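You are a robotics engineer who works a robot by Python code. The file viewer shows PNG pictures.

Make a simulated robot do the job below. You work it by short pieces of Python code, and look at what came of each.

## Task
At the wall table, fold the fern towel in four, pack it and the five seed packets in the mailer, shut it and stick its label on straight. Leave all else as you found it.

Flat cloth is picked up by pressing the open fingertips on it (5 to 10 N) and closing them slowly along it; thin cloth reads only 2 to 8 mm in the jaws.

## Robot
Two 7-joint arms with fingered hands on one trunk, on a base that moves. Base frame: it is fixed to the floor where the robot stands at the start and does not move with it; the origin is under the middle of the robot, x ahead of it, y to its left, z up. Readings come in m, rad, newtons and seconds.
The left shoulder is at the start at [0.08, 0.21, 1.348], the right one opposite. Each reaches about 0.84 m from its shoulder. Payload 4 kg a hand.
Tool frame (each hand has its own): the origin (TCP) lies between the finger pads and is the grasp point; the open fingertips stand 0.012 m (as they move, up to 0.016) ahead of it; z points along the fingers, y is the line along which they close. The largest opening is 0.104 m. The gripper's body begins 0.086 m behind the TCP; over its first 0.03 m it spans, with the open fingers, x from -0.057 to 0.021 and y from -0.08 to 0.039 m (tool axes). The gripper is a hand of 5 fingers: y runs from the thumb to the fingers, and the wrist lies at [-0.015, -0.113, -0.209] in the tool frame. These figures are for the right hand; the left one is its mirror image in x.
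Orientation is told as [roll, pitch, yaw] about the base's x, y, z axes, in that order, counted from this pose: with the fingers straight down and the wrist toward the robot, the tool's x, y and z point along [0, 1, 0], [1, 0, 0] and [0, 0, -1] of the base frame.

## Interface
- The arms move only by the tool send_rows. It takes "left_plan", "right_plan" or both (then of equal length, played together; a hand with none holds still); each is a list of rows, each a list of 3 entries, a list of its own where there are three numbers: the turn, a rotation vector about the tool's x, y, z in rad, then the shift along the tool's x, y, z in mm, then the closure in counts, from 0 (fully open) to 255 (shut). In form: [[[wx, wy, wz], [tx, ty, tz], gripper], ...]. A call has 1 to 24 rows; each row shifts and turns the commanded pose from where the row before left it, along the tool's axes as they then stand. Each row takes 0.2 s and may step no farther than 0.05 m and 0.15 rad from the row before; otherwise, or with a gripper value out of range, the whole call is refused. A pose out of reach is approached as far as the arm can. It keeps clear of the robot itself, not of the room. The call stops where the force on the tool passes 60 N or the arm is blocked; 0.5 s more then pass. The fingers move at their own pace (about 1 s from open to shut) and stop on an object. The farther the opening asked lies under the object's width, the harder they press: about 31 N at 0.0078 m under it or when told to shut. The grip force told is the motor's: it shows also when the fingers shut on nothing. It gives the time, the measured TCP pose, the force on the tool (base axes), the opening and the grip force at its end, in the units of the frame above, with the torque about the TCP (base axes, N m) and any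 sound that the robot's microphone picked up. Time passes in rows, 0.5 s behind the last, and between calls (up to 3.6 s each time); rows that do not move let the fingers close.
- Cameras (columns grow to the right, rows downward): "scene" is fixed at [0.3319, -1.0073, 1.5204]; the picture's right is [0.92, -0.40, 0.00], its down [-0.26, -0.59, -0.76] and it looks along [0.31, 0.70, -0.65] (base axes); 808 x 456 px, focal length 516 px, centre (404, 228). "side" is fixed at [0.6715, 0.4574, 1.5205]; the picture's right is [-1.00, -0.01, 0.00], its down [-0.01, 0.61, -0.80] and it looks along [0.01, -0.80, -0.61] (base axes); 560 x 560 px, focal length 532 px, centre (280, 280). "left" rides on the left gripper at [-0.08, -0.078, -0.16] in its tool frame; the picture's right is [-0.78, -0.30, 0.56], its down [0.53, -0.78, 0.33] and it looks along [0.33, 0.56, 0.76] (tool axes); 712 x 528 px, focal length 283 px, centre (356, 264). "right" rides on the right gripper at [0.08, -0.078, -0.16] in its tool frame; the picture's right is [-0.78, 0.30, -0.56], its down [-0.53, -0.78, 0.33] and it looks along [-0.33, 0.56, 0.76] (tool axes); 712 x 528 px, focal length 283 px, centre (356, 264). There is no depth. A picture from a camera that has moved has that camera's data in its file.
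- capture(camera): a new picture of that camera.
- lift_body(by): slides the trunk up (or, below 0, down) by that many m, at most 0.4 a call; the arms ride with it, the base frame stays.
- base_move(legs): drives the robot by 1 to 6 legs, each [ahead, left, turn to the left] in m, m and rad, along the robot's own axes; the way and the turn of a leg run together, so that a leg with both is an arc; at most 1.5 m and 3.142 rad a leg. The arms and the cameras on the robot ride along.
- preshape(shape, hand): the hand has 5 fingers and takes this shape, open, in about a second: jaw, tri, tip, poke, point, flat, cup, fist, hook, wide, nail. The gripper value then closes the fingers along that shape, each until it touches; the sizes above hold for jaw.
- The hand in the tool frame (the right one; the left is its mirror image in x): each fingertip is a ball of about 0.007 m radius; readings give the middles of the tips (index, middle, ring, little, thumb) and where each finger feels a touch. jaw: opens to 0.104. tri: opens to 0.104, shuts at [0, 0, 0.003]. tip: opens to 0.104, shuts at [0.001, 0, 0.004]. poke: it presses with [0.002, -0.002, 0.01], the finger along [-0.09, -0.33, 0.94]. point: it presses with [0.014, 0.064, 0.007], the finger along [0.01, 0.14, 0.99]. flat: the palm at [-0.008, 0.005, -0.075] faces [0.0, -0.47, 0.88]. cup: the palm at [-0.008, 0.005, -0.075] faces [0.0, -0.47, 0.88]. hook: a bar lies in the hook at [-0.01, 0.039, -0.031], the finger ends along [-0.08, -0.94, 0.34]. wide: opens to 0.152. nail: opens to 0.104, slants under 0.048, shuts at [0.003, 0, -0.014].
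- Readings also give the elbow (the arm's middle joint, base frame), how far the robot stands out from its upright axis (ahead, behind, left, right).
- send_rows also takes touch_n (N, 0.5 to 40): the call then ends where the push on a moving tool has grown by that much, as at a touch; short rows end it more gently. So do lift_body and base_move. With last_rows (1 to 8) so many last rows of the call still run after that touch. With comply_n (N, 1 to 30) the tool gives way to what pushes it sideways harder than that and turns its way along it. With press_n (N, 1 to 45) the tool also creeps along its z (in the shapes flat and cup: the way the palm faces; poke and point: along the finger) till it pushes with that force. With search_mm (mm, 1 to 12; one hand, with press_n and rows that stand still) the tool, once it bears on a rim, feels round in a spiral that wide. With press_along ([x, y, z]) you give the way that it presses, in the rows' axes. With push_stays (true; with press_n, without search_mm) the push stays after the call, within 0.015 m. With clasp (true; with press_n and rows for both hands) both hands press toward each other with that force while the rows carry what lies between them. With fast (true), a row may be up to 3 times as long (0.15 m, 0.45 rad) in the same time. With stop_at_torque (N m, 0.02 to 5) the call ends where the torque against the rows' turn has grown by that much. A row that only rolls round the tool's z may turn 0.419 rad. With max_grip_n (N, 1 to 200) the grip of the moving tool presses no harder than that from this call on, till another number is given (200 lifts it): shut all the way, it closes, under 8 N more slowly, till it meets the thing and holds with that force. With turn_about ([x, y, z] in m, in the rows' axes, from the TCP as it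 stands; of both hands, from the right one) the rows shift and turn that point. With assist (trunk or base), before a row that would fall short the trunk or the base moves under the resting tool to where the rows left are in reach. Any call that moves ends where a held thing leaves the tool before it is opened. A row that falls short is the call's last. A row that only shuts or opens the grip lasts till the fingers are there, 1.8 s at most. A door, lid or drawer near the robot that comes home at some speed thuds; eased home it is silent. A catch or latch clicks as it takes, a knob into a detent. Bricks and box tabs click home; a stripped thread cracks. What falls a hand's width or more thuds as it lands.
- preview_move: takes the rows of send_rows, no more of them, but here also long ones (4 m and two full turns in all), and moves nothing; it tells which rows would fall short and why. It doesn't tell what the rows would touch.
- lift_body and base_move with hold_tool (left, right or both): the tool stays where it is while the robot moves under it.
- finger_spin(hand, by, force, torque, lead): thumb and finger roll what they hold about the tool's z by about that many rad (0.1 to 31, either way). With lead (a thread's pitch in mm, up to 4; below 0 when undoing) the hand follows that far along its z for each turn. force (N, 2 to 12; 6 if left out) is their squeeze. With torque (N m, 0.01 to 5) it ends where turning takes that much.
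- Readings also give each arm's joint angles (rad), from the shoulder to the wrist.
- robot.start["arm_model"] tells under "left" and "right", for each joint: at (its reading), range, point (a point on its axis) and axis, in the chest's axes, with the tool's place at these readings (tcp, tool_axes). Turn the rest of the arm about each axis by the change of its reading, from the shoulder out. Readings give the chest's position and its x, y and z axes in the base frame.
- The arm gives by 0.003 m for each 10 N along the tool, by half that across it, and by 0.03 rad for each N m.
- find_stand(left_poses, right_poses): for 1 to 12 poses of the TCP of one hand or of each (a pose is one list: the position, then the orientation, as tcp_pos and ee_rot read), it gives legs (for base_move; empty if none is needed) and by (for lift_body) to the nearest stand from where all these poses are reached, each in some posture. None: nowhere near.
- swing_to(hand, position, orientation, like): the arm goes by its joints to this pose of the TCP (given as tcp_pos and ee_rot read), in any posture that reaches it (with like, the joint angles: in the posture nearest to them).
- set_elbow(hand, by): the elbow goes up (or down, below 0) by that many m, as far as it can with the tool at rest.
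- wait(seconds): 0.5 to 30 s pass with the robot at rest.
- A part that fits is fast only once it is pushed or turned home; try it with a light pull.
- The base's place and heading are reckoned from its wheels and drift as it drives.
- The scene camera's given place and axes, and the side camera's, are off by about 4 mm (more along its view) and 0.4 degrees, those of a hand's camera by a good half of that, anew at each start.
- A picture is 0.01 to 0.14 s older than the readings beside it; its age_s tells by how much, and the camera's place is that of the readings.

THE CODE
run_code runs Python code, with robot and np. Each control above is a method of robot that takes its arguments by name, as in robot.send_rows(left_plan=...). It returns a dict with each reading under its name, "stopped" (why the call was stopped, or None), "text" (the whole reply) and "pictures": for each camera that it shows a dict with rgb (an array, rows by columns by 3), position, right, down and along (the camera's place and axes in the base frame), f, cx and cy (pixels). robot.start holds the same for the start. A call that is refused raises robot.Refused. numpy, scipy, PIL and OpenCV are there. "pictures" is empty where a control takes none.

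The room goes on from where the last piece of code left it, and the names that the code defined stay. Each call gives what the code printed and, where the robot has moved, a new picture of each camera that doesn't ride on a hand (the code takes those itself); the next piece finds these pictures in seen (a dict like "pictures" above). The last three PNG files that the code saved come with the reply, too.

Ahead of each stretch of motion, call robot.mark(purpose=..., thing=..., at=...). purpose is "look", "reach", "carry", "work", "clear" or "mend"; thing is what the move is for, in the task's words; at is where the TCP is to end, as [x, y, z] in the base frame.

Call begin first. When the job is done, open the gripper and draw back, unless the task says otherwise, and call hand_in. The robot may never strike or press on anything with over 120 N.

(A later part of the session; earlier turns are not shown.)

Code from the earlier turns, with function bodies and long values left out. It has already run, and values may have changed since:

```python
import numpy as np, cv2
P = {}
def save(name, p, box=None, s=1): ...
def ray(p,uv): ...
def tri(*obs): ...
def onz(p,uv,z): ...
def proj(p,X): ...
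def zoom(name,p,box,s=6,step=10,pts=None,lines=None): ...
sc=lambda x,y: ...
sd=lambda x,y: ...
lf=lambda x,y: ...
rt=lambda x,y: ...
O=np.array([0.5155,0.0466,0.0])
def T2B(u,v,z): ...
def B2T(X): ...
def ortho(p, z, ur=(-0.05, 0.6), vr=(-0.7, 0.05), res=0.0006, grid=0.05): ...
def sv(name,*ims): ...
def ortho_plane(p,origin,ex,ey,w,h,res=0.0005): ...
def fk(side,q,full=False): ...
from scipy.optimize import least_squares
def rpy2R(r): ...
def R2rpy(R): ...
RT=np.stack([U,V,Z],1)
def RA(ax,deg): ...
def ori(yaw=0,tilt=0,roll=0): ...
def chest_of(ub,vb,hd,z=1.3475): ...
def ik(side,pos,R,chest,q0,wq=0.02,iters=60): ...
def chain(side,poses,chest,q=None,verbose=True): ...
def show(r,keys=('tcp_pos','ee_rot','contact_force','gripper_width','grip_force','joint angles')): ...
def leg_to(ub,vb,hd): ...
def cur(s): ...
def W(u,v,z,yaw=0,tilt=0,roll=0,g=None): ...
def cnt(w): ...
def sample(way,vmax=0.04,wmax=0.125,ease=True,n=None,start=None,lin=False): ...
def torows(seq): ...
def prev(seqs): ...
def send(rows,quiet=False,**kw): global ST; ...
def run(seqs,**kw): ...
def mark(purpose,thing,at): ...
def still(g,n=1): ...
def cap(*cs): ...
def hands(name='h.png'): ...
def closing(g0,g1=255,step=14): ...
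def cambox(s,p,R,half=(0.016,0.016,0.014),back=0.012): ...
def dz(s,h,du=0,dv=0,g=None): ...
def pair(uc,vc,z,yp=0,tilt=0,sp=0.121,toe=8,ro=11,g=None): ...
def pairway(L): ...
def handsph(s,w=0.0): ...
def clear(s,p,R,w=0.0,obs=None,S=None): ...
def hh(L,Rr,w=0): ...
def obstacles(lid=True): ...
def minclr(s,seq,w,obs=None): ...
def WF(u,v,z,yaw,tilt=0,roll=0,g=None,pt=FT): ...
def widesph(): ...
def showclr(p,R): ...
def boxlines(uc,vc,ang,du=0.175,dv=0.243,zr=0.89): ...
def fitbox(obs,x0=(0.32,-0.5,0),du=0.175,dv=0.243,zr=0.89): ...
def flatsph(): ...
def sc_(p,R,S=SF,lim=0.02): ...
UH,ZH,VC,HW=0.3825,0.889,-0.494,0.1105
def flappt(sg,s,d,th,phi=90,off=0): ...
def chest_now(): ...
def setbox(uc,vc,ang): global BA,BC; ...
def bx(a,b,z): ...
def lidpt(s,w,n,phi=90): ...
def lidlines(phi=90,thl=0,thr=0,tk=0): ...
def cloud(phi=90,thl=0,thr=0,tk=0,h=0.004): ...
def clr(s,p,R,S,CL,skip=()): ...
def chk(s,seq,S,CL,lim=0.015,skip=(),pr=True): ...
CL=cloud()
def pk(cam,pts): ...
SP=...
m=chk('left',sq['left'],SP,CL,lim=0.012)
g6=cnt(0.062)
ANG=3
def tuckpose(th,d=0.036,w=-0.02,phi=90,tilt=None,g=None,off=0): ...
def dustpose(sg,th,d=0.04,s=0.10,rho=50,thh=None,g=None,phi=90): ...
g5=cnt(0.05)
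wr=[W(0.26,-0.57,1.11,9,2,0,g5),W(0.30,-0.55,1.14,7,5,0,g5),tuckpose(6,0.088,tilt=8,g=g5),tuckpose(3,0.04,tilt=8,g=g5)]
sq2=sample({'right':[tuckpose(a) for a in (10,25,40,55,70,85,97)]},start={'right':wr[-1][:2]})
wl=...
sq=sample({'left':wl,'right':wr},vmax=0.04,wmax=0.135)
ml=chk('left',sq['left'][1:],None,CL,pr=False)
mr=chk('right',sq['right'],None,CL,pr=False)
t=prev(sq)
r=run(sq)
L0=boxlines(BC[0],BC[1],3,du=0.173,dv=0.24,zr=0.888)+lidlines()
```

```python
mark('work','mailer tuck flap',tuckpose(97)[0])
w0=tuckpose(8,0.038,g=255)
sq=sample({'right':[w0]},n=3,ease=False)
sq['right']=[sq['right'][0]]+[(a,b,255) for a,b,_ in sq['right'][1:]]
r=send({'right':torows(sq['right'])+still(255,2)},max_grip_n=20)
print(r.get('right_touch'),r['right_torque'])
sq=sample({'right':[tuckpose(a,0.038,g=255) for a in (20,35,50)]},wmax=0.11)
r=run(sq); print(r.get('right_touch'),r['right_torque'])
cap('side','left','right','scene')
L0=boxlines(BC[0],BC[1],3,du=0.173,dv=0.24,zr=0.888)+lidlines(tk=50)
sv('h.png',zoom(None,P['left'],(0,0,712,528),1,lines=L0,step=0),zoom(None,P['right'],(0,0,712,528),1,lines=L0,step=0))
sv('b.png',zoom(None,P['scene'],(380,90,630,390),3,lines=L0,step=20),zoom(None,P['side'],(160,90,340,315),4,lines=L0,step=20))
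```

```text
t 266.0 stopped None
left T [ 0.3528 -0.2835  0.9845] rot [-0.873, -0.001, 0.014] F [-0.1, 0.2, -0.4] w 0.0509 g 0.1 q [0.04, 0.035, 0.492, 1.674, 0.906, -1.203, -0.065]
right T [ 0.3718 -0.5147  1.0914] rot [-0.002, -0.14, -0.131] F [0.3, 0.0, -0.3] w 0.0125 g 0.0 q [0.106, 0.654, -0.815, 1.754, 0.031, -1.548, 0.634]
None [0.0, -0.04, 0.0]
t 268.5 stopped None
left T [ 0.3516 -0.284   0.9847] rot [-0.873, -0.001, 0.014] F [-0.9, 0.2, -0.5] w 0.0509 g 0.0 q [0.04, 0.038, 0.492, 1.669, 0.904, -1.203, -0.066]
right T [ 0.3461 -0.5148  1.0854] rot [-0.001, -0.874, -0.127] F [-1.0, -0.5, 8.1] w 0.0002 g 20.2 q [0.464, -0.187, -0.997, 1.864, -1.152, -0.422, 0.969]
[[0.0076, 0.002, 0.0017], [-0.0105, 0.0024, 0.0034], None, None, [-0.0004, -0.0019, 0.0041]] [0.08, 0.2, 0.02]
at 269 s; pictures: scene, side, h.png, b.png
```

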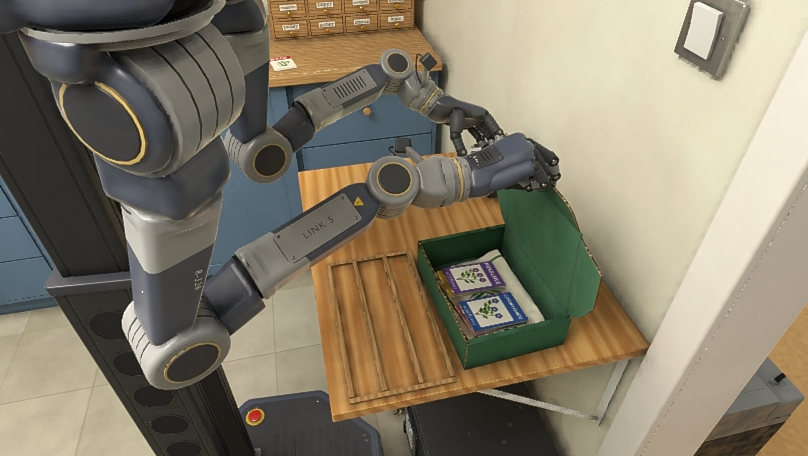

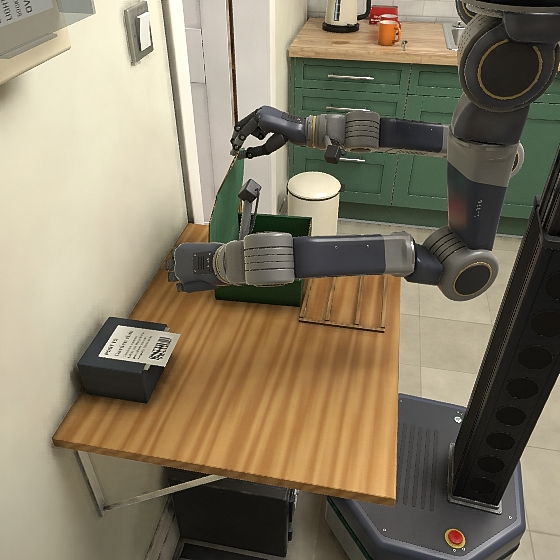

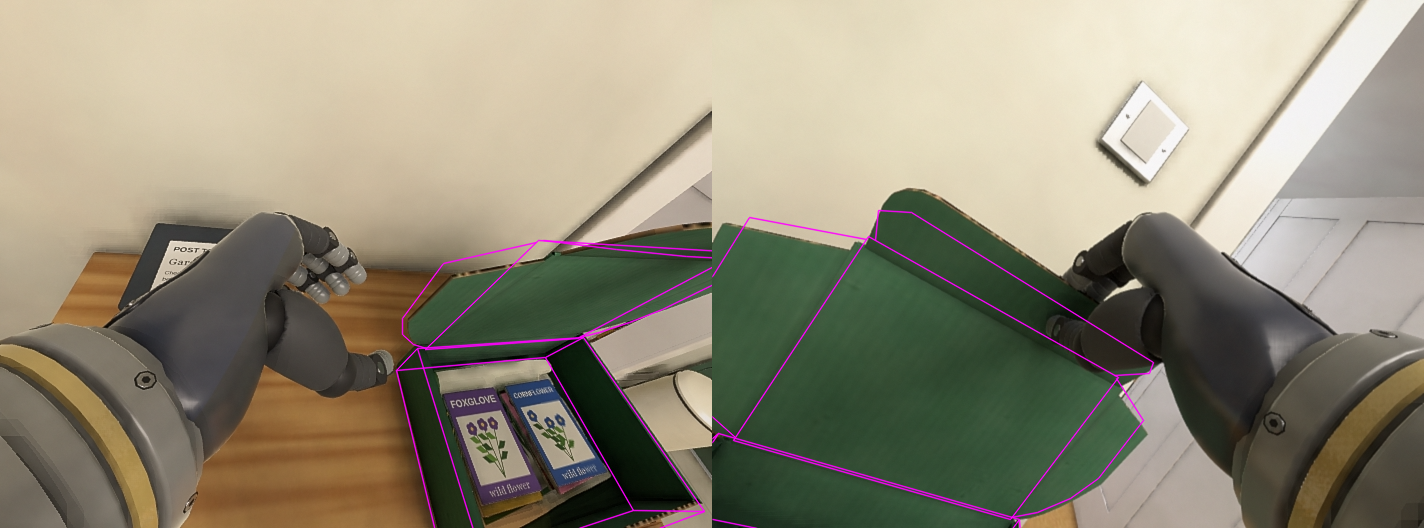

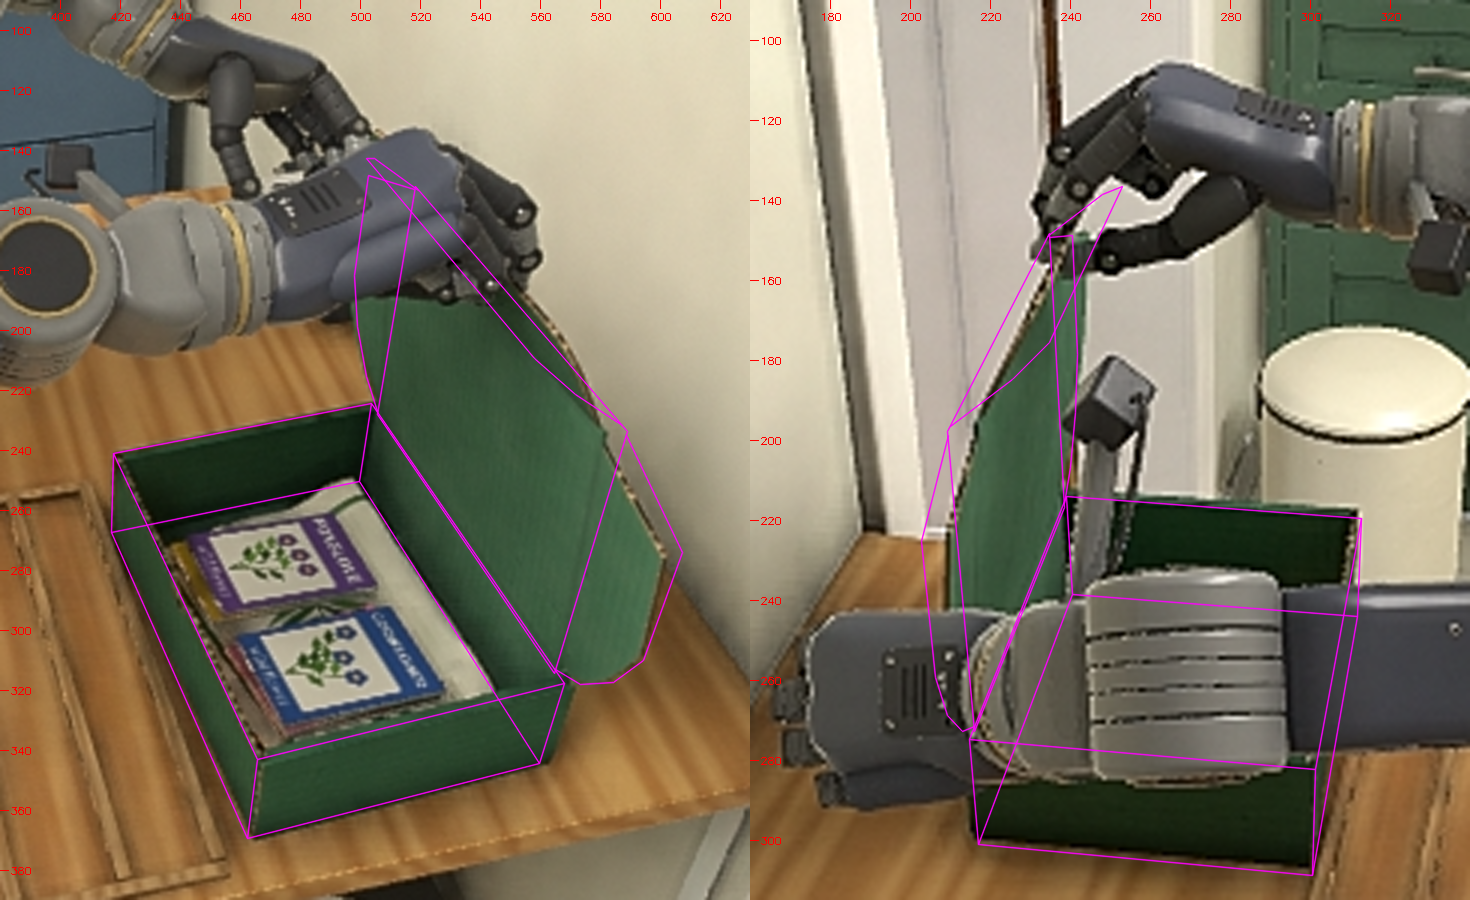

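```python
sv('a.png',zoom(None,P['side'],(200,100,300,230),8))
sv('b.png',zoom(None,P['right'],(0,150,480,528),3,step=20))
sv('c.png',zoom(None,P['left'],(390,200,712,400),4,step=20))
```

```text
at 269 s; pictures: a.png, b.png, c.png
```

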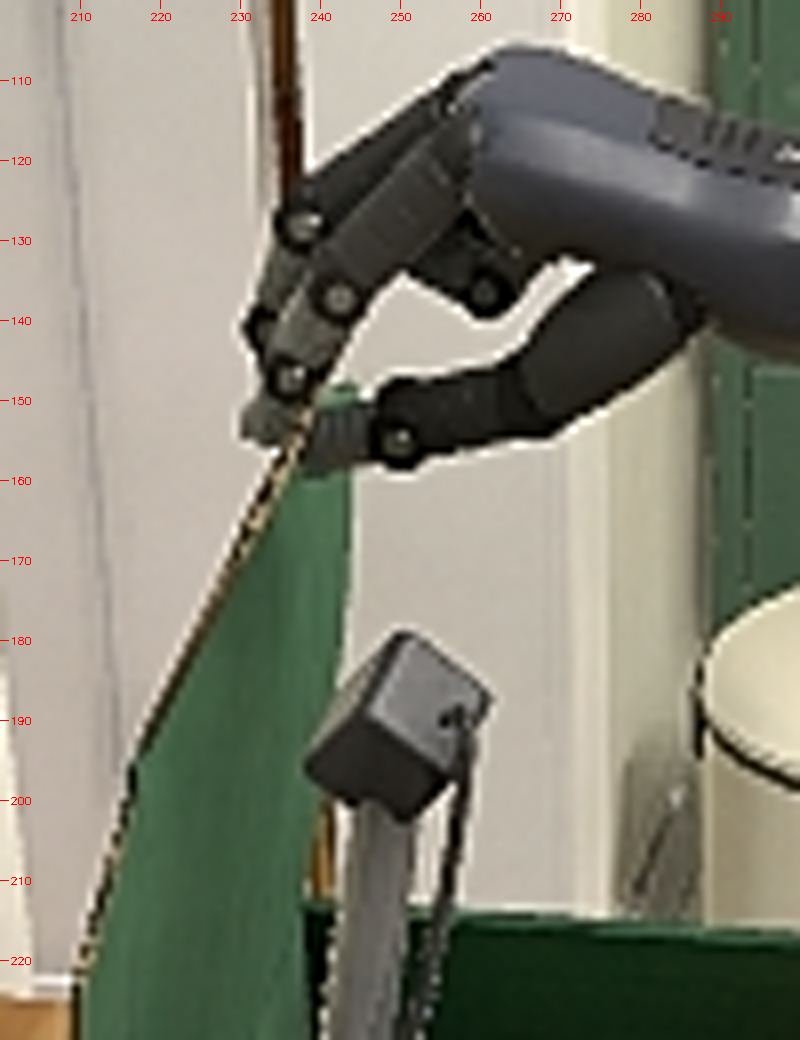

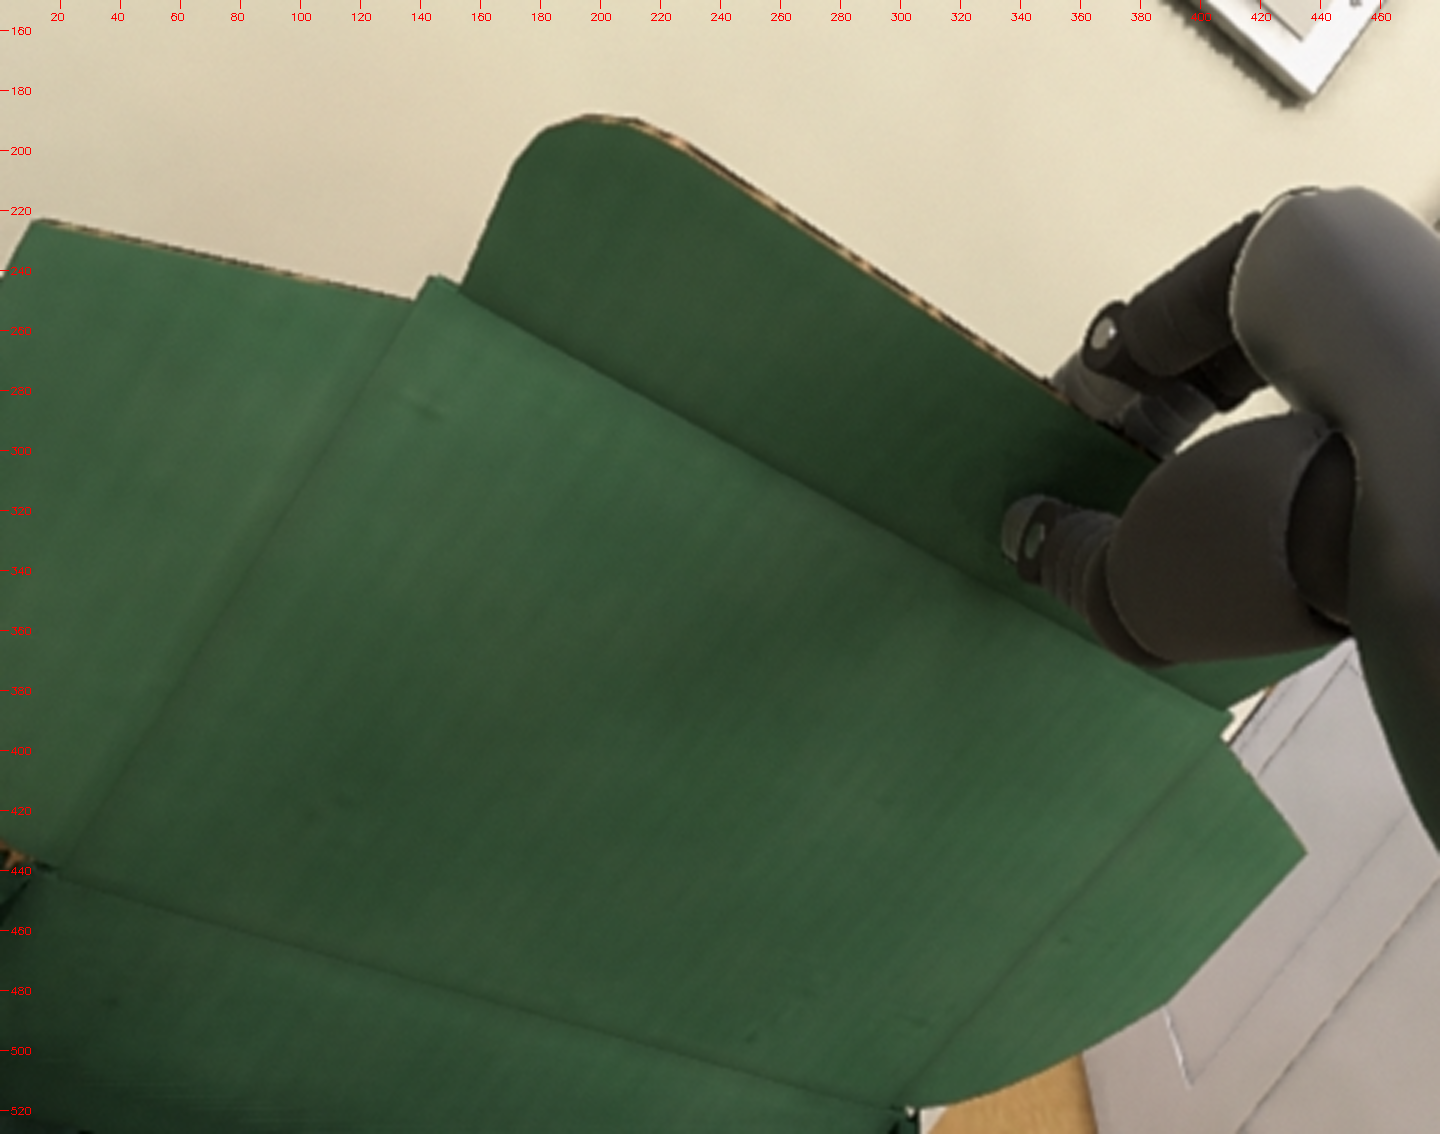

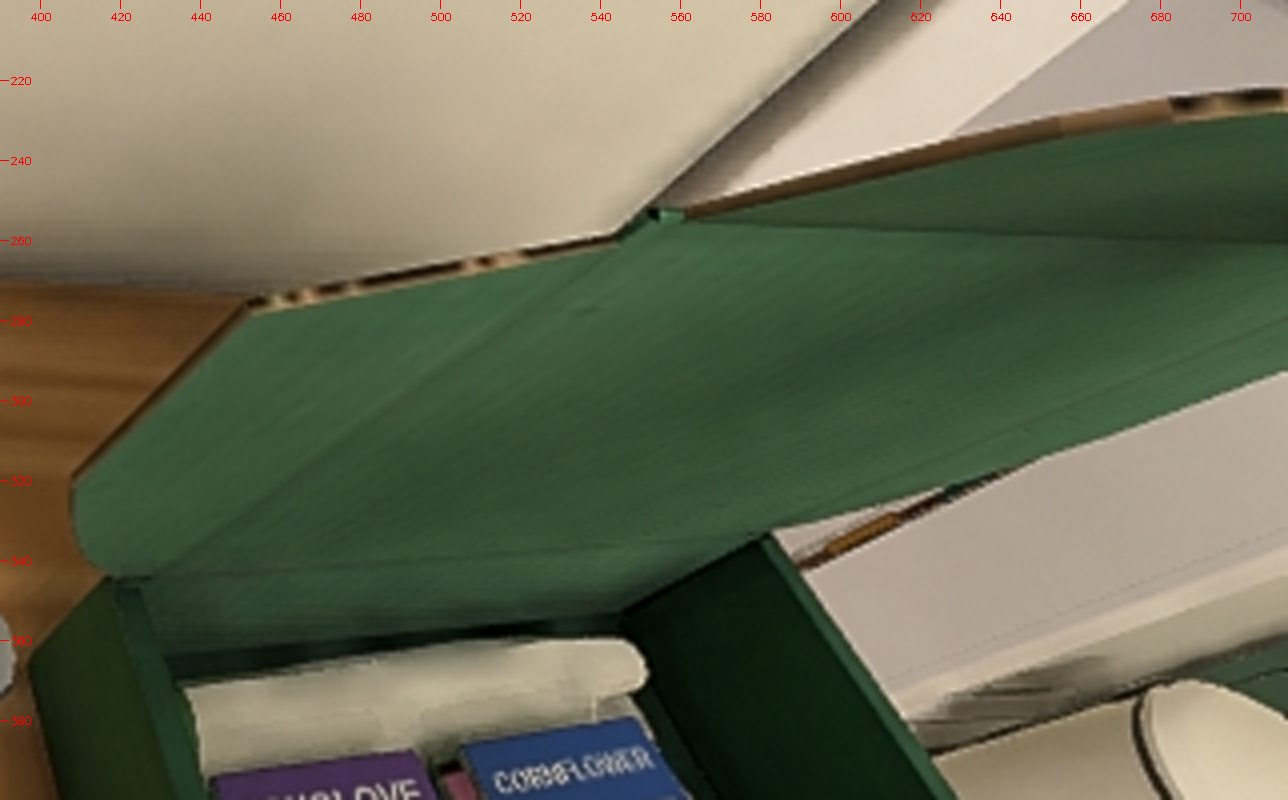

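```python
def fitlid(obs,x0,free,edge=()):
    # x: uc,vc,ang,phi,thl,thr,tk
    x0=np.array(x0,float)
    def pt(x,d):
        k=d[0]
        if k=='lid': return lidpt(d[1],d[2],0,x[3])
        if k=='dl': return flappt(1,d[1],d[2],x[4],x[3])
        if k=='dr': return flappt(-1,d[1],d[2],x[5],x[3])
        if k=='tk': a=np.radians(x[6]); return lidpt(0.169+d[1]*np.cos(a),d[2],d[1]*np.sin(a),x[3])
        if k=='box': return bx(*d[1:])
    def res(y):
        x=x0.copy(); x[free]=y; setbox(*x[:3]); o=[]
        for cam,d,uv in obs: o+=list(proj(P[cam],T2B(*pt(x,d)))-uv)
        for cam,d1,d2,uv in edge:
            a=proj(P[cam],T2B(*pt(x,d1)));b=proj(P[cam],T2B(*pt(x,d2))); t_=(b-a)/np.linalg.norm(b-a); q=np.array(uv)-a; o.append(t_[0]*q[1]-t_[1]*q[0])
        return np.array(o)
    s=least_squares(res,x0[free],x_scale=np.array([.001,.001,1,1,1,1,1])[free]); x=x0.copy(); x[free]=s.x; setbox(*x[:3]); print(np.round(x,4),np.round(s.fun,1)); return x
ob=[('right',('lid',0.169,HW),(145,242)),('right',('lid',0.169,-HW),(410,389)),('right',('lid',0,HW),(19,441)),('right',('lid',0,-HW),(300,519)),('right',('dl',0.144,0.055),(11,224)),('right',('dr',0.144,0.055),(435,434)),
    ('left',('lid',0.169,HW),(554,253)),('left',('dl',0.144,0.055),(452,276)),('left',('lid',0,HW),(427,344)),('side',('lid',0.169,HW),(217,195)),('side',('dl',0.144,0.055),(209.5,222))]
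ed=[('right',('tk',0.058,0.08),('tk',0.058,-0.02),(225,198)),('right',('tk',0.058,0.08),('tk',0.058,-0.02),(349,278)),('left',('tk',0,0.106),('tk',0.035,0.106),(655,233))]
XB=fitlid(ob,[0.293,-0.4985,3,85,0,0,20],[0,1,2,3,6],ed)
p,R=cur('right'); q=B2T(p); print(q, lidpt(0.169,-0.02,0,XB[3]))
```

```text
[ 0.2904 -0.4987  3.0679 85.0268  0.      0.     21.359 ] [-0.2 -1.   2.1 -1.   1.7 -0.4 -2.3 -0.   6.  -3.6  2.4 -3.1 -3.   5.5 -2.5  3.5 -2.   4.9  0.4  3.5  0.4  4.1  2.3  0.5 -1.6]
[ 0.3461 -0.5148  1.0854] [ 0.3628 -0.5149  1.0544]
at 269 s; pictures: none, as the robot has not moved
```

```python
setbox(0.2905,-0.4987,3)
way=[tuckpose(45,0.036,phi=87,tilt=62,g=255),tuckpose(65,0.036,phi=89,tilt=75,g=255),tuckpose(85,0.036,phi=91,tilt=87,g=255),tuckpose(106,0.036,phi=93,tilt=96,g=255)]
sq=sample({'right':way},wmax=0.085); t=prev(sq)
print(chk('right',sq['right'][-1:],handsph('right',0.003),cloud(93,0,0,106),lim=0.03,skip=('tuck',)))
assert t.startswith('every row')
r=run(sq); print(r.get('right_touch'),r['right_torque'])
cap('side','left','right','scene')
L0=boxlines(BC[0],BC[1],3,du=0.173,dv=0.24,zr=0.888)+lidlines(phi=93,tk=106)
sv('h.png',zoom(None,P['left'],(0,0,712,528),1,lines=L0,step=0),zoom(None,P['right'],(0,0,712,528),1,lines=L0,step=0))
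sv('b.png',zoom(None,P['scene'],(380,90,630,390),3,lines=L0,step=20),zoom(None,P['side'],(160,90,340,315),4,lines=L0,step=20))
```

```text
preview 12 rows: every row is in reach
[ 0.351 -0.516  1.047] {'lid': (0.022, 20), 'front': (-0.001, 33)}
-0.001
t 271.4 stopped None
left T [ 0.3517 -0.284   0.9848] rot [-0.882, 0.002, 0.013] F [-0.4, -1.0, 0.6] w 0.0509 g 0.2 q [0.042, 0.04, 0.494, 1.665, 0.909, -1.206, -0.065]
right T [ 0.3524 -0.5154  1.0473] rot [-3.095, -1.456, 2.975] F [-1.5, 1.4, 9.2] w 0.0002 g 19.8 q [-0.122, 0.129, -0.574, 0.911, -2.698, -1.389, 2.707]
[[0.0009, 0.0024, 0.0038], [-0.0077, 0.0025, 0.0048], None, None, [-0.0002, -0.0023, 0.0018]] [-0.09, -0.12, -0.07]
at 271 s; pictures: scene, side, h.png, b.png
```

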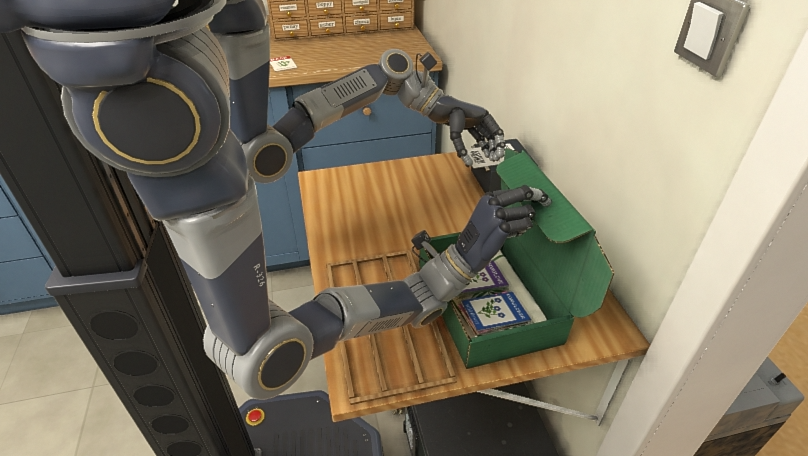

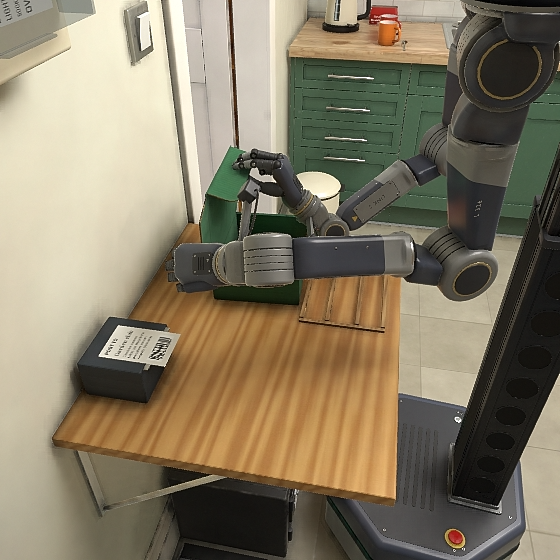

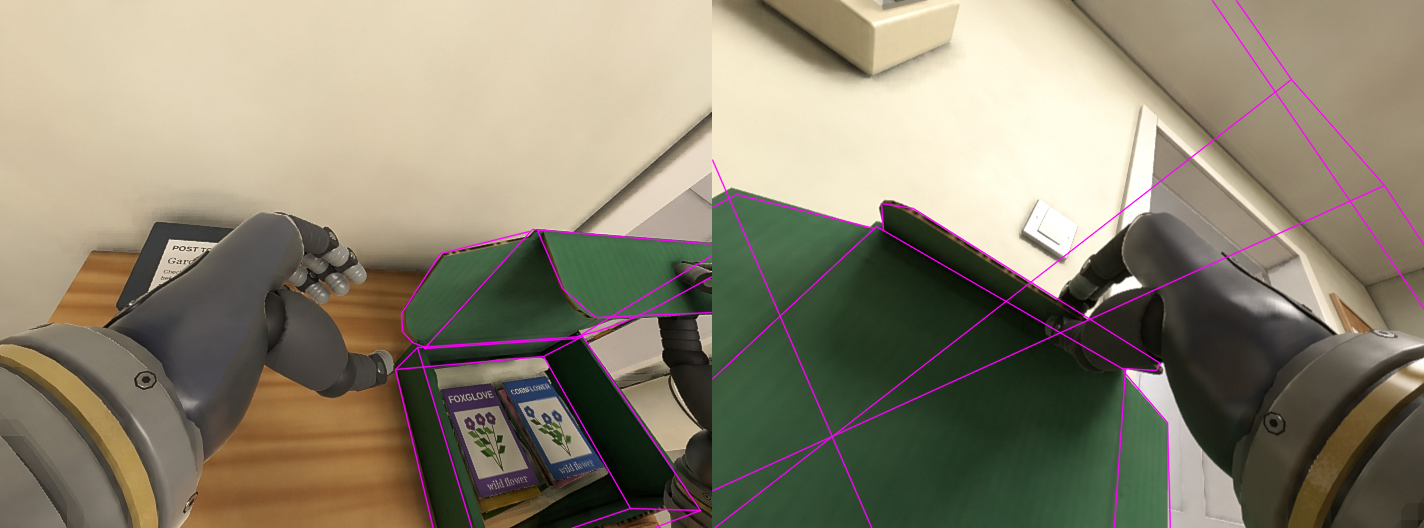

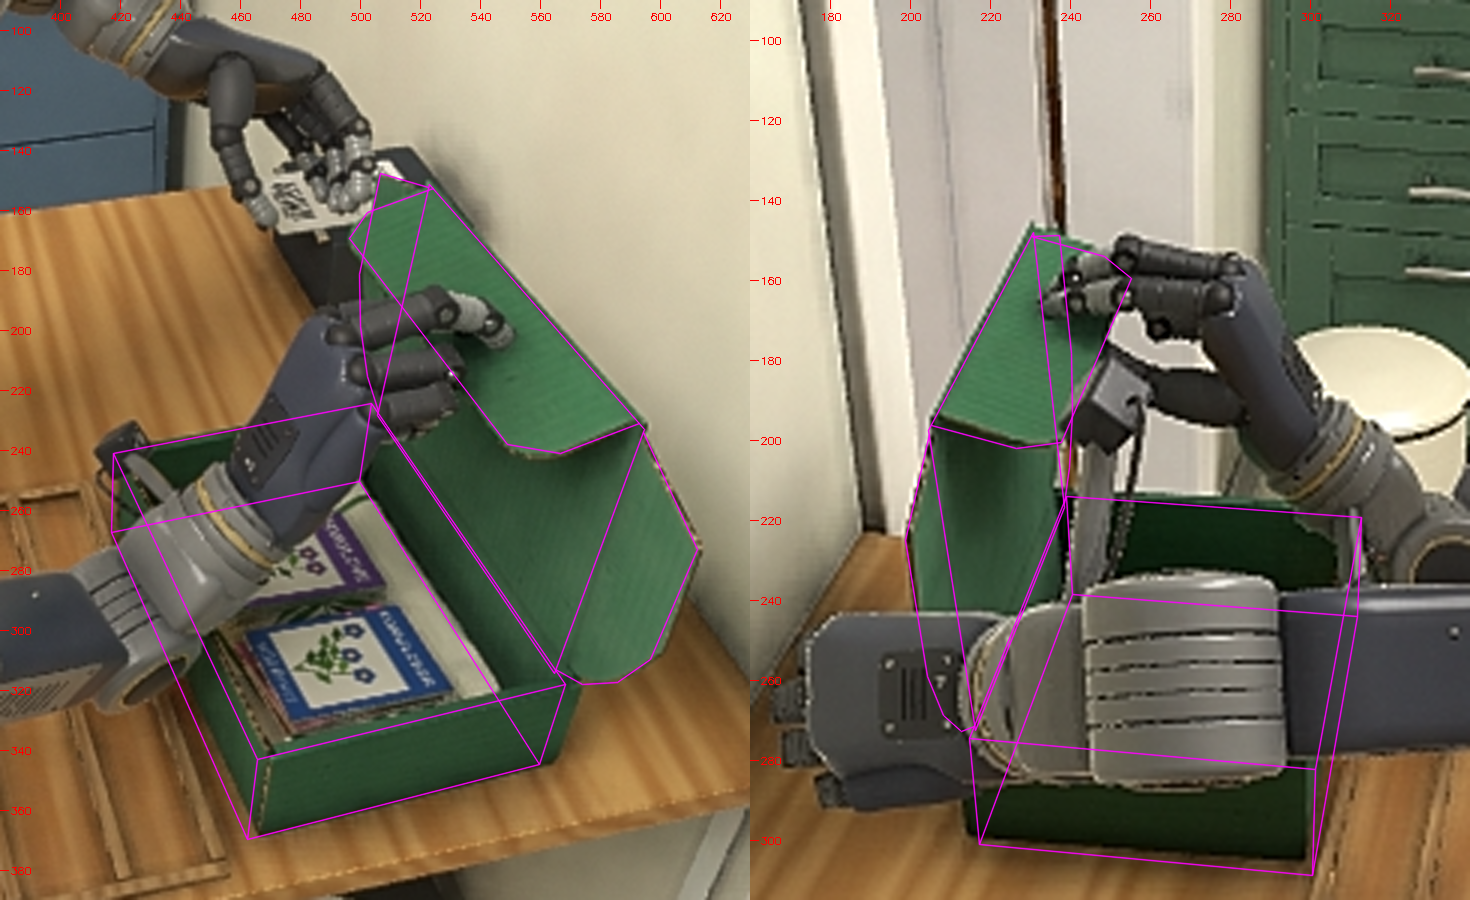

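```python
g7=cnt(0.06)
p,R=cur('right'); a=B2T(p)
w=W(a[0]-0.012,a[1],a[2]+0.022,3,86,0,g7)
sq=sample({'right':[w]},n=5)
mark('clear','mailer tuck flap',w[0])
r=run(sq); print(r.get('right_touch'),r['right_torque'])
cap('side','left','right','scene')
L0=boxlines(BC[0],BC[1],3,du=0.173,dv=0.24,zr=0.888)+lidlines(phi=90,tk=80)
sv('h.png',zoom(None,P['left'],(0,0,712,528),1,lines=L0[6:],step=0),zoom(None,P['right'],(0,0,712,528),1,lines=L0[6:],step=0))
sv('b.png',zoom(None,P['scene'],(380,90,630,390),3,lines=L0,step=20),zoom(None,P['side'],(160,90,340,315),4,lines=L0,step=20))
```

```text
t 272.9 stopped None
left T [ 0.3521 -0.2842  0.9848] rot [-0.882, 0.002, 0.013] F [-0.4, 0.5, -0.6] w 0.0509 g 0.0 q [0.042, 0.038, 0.494, 1.667, 0.911, -1.206, -0.065]
right T [ 0.3419 -0.5144  1.0627] rot [0.017, -1.492, -0.152] F [-0.3, -1.0, 0.0] w 0.0525 g 0.0 q [-0.072, -0.065, -0.536, 1.278, -2.698, -1.031, 2.604]
None [0.02, -0.01, -0.01]
at 273 s; pictures: scene, side, h.png, b.png
```

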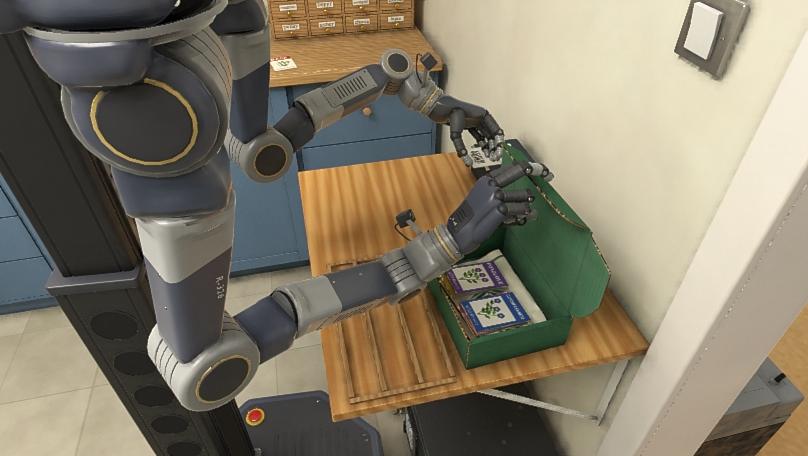

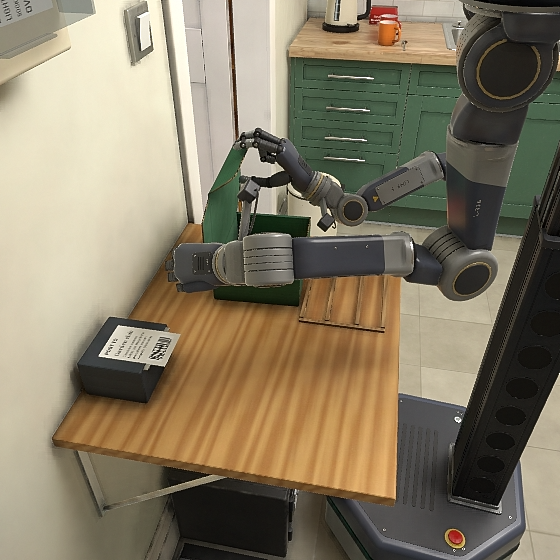

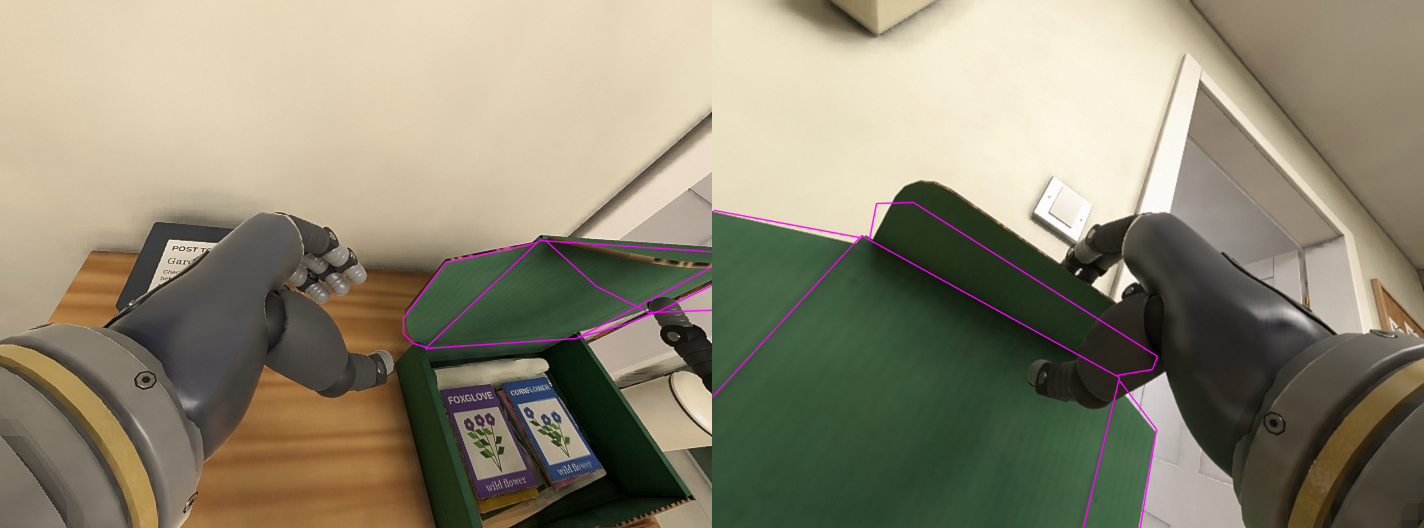

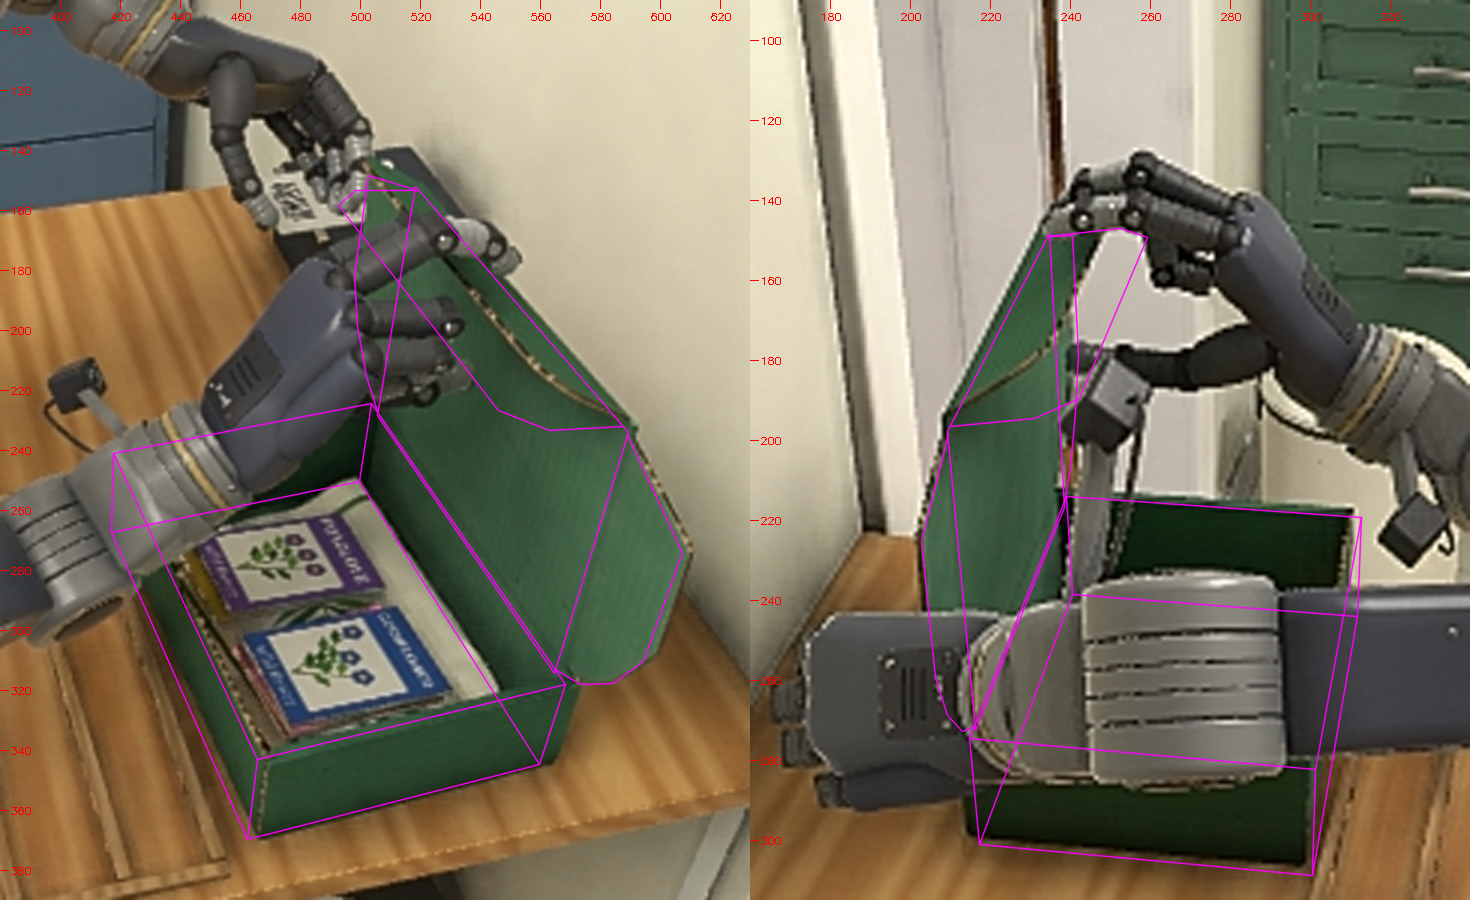

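```python
from scipy.optimize import minimize
setbox(0.2945,-0.499,3)
def trisph(s,w=0.0):
    S=handsph('right',w).copy()
    S[10:15]=[(-0.025,-0.0075,-0.054,0.007),(-0.026,0.0,-0.042,0.008),(-0.027,0.018,-0.033,0.009),(-0.028,0.022,-0.05,0.009),(-0.028,0.025,-0.07,0.011)]
    S[15:20]=[(-0.036,-0.009,-0.0625,0.007),(-0.04,-0.002,-0.052,0.008),(-0.044,0.012,-0.044,0.009),(-0.046,0.014,-0.06,0.009),(-0.047,0.016,-0.076,0.011)]
    if s=='left': S[:,0]*=-1
    return S
S3=trisph('left',0.003)
def flapnormal(sg,th,phi):
    return (flappt(sg,0.1,0.04,th,phi,off=1)-flappt(sg,0.1,0.04,th,phi))
def evalpose(x,phi,th,CLx,s_,d_,verbose=False):
    q=flappt(1,s_,d_,th,phi); R=ori(ANG+x[0],x[1],x[2]); p=T2B(*q)-R@np.array([0,0,0.003])
    C=(p+S3[:,:3]@R.T-O)@RT; out={}
    for k,T_ in CLx.items():
        d=T_.query(C)[0]-S3[:,3]-0.0015
        if k=='dl': d[[0,1,5,6,20]]=1; d=d+0.008
        out[k]=d.min()
    out['table']=(C[:,2]-S3[:,3]-0.83).min()
    wv=(C-BC)@BA[:,1]; out['mid']=(wv-S3[:,3]).min()+0.003
    y=RT.T@R[:,1]; mis=np.degrees(np.arccos(y@flapnormal(1,th,phi)))
    if verbose: print({k:round(v,3) for k,v in out.items() if v<0.03},'mis',round(mis,1))
    return min(out.values()),mis
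for phi in (88,70,55,42,30):
    th=102; CLx=cloud(phi,th,th,50)
    for s_,d_ in ((0.11,0.04),(0.13,0.04),(0.13,0.033)):
        best=None
        for x0 in ([55,0,-45],[50,25,-35],[40,40,-20],[60,-20,-60]):
            def cost(x):
                m,mis=evalpose(x,phi,th,CLx,s_,d_); return -min(m,0.010)*4000+mis
            s=minimize(cost,x0,method='Nelder-Mead',options=dict(xatol=0.5,fatol=0.05,initial_simplex=np.vstack([x0,np.array(x0)+np.eye(3)*12])))
            if best is None or s.fun<best.fun: best=s
        print(phi,s_,d_,np.round(best.x),end=' '); evalpose(best.x,phi,th,CLx,s_,d_,True)
```

```text
88 0.11 0.04 [ 87. -19. -24.] {'lid': np.float64(0.024), 'dl': np.float64(0.011), 'tuck': np.float64(0.011), 'mid': np.float64(0.01)} mis 23.7
88 0.13 0.04 [ 92. -23. -30.] {'lid': np.float64(0.025), 'dl': np.float64(0.012), 'tuck': np.float64(0.01), 'mid': np.float64(0.01)} mis 24.4
88 0.13 0.033 [ 86. -20. -35.] {'lid': np.float64(0.018), 'dl': np.float64(0.011), 'tuck': np.float64(0.01), 'mid': np.float64(0.01)} mis 24.9
70 0.11 0.04 [ 85. -21. -43.] {'lid': np.float64(0.025), 'dl': np.float64(0.011), 'tuck': np.float64(0.01), 'mid': np.float64(0.01)} mis 23.1
70 0.13 0.04 [ 81. -19. -49.] {'lid': np.float64(0.025), 'dl': np.float64(0.012), 'tuck': np.float64(0.01), 'mid': np.float64(0.01)} mis 24.2
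70 0.13 0.033 [ 81. -18. -54.] {'lid': np.float64(0.018), 'dl': np.float64(0.011), 'tuck': np.float64(0.01), 'mid': np.float64(0.01)} mis 24.7
55 0.11 0.04 [ 80. -20. -59.] {'lid': np.float64(0.025), 'dl': np.float64(0.011), 'tuck': np.float64(0.01), 'mid': np.float64(0.01)} mis 23.2
55 0.13 0.04 [ 76. -14. -64.] {'lid': np.float64(0.024), 'dl': np.float64(0.012), 'tuck': np.float64(0.01), 'mid': np.float64(0.01)} mis 24.4
55 0.13 0.033 [ 76. -15. -69.] {'lid': np.float64(0.018), 'dl': np.float64(0.011), 'tuck': np.float64(0.01), 'mid': np.float64(0.01)} mis 24.7
42 0.11 0.04 [ 72.  -4. -69.] {'lid': np.float64(0.023), 'dl': np.float64(0.011), 'tuck': np.float64(0.01), 'front': np.float64(0.013), 'sides': np.float64(0.01), 'mid': np.float64(0.01)} mis 26.2
42 0.13 0.04 [ 73. -11. -78.] {'lid': np.float64(0.024), 'dl': np.float64(0.012), 'tuck': np.float64(0.012), 'front': np.float64(0.011), 'sides': np.float64(0.011), 'mid': np.float64(0.01)} mis 24.6
42 0.13 0.033 [ 73. -12. -83.] {'lid': np.float64(0.018), 'dl': np.float64(0.011), 'tuck': np.float64(0.01), 'front': np.float64(0.012), 'sides': np.float64(0.012), 'mid': np.float64(0.01)} mis 24.8
30 0.11 0.04 [ 63.  25. -69.] {'lid': np.float64(0.015), 'dl': np.float64(0.007), 'tuck': np.float64(0.005), 'front': np.float64(0.005), 'sides': np.float64(0.005), 'mid': np.float64(0.022)} mis 47.5
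30 0.13 0.04 [ 65.  20. -73.] {'lid': np.float64(0.018), 'dl': np.float64(0.01), 'tuck': np.float64(0.01), 'front': np.float64(0.01), 'sides': np.float64(0.01), 'mid': np.float64(0.025)} mis 42.5
30 0.13 0.033 [ 70.  20. -78.] {'lid': np.float64(0.014), 'dl': np.float64(0.009), 'tuck': np.float64(0.009), 'front': np.float64(0.009), 'sides': np.float64(0.009), 'table': np.float64(0.025), 'mid': np.float64(0.017)} mis 40.0
at 273 s; pictures: none, as the robot has not moved
```

```python
sv('a.png',zoom(None,P['left'],(390,220,712,528),4,step=20))
sv('b.png',zoom(None,P['right'],(0,160,480,528),3,step=20))
sv('c.png',zoom(None,P['scene'],(440,190,630,380),6,step=10))
```

```text
at 273 s; pictures: a.png, b.png, c.png
```

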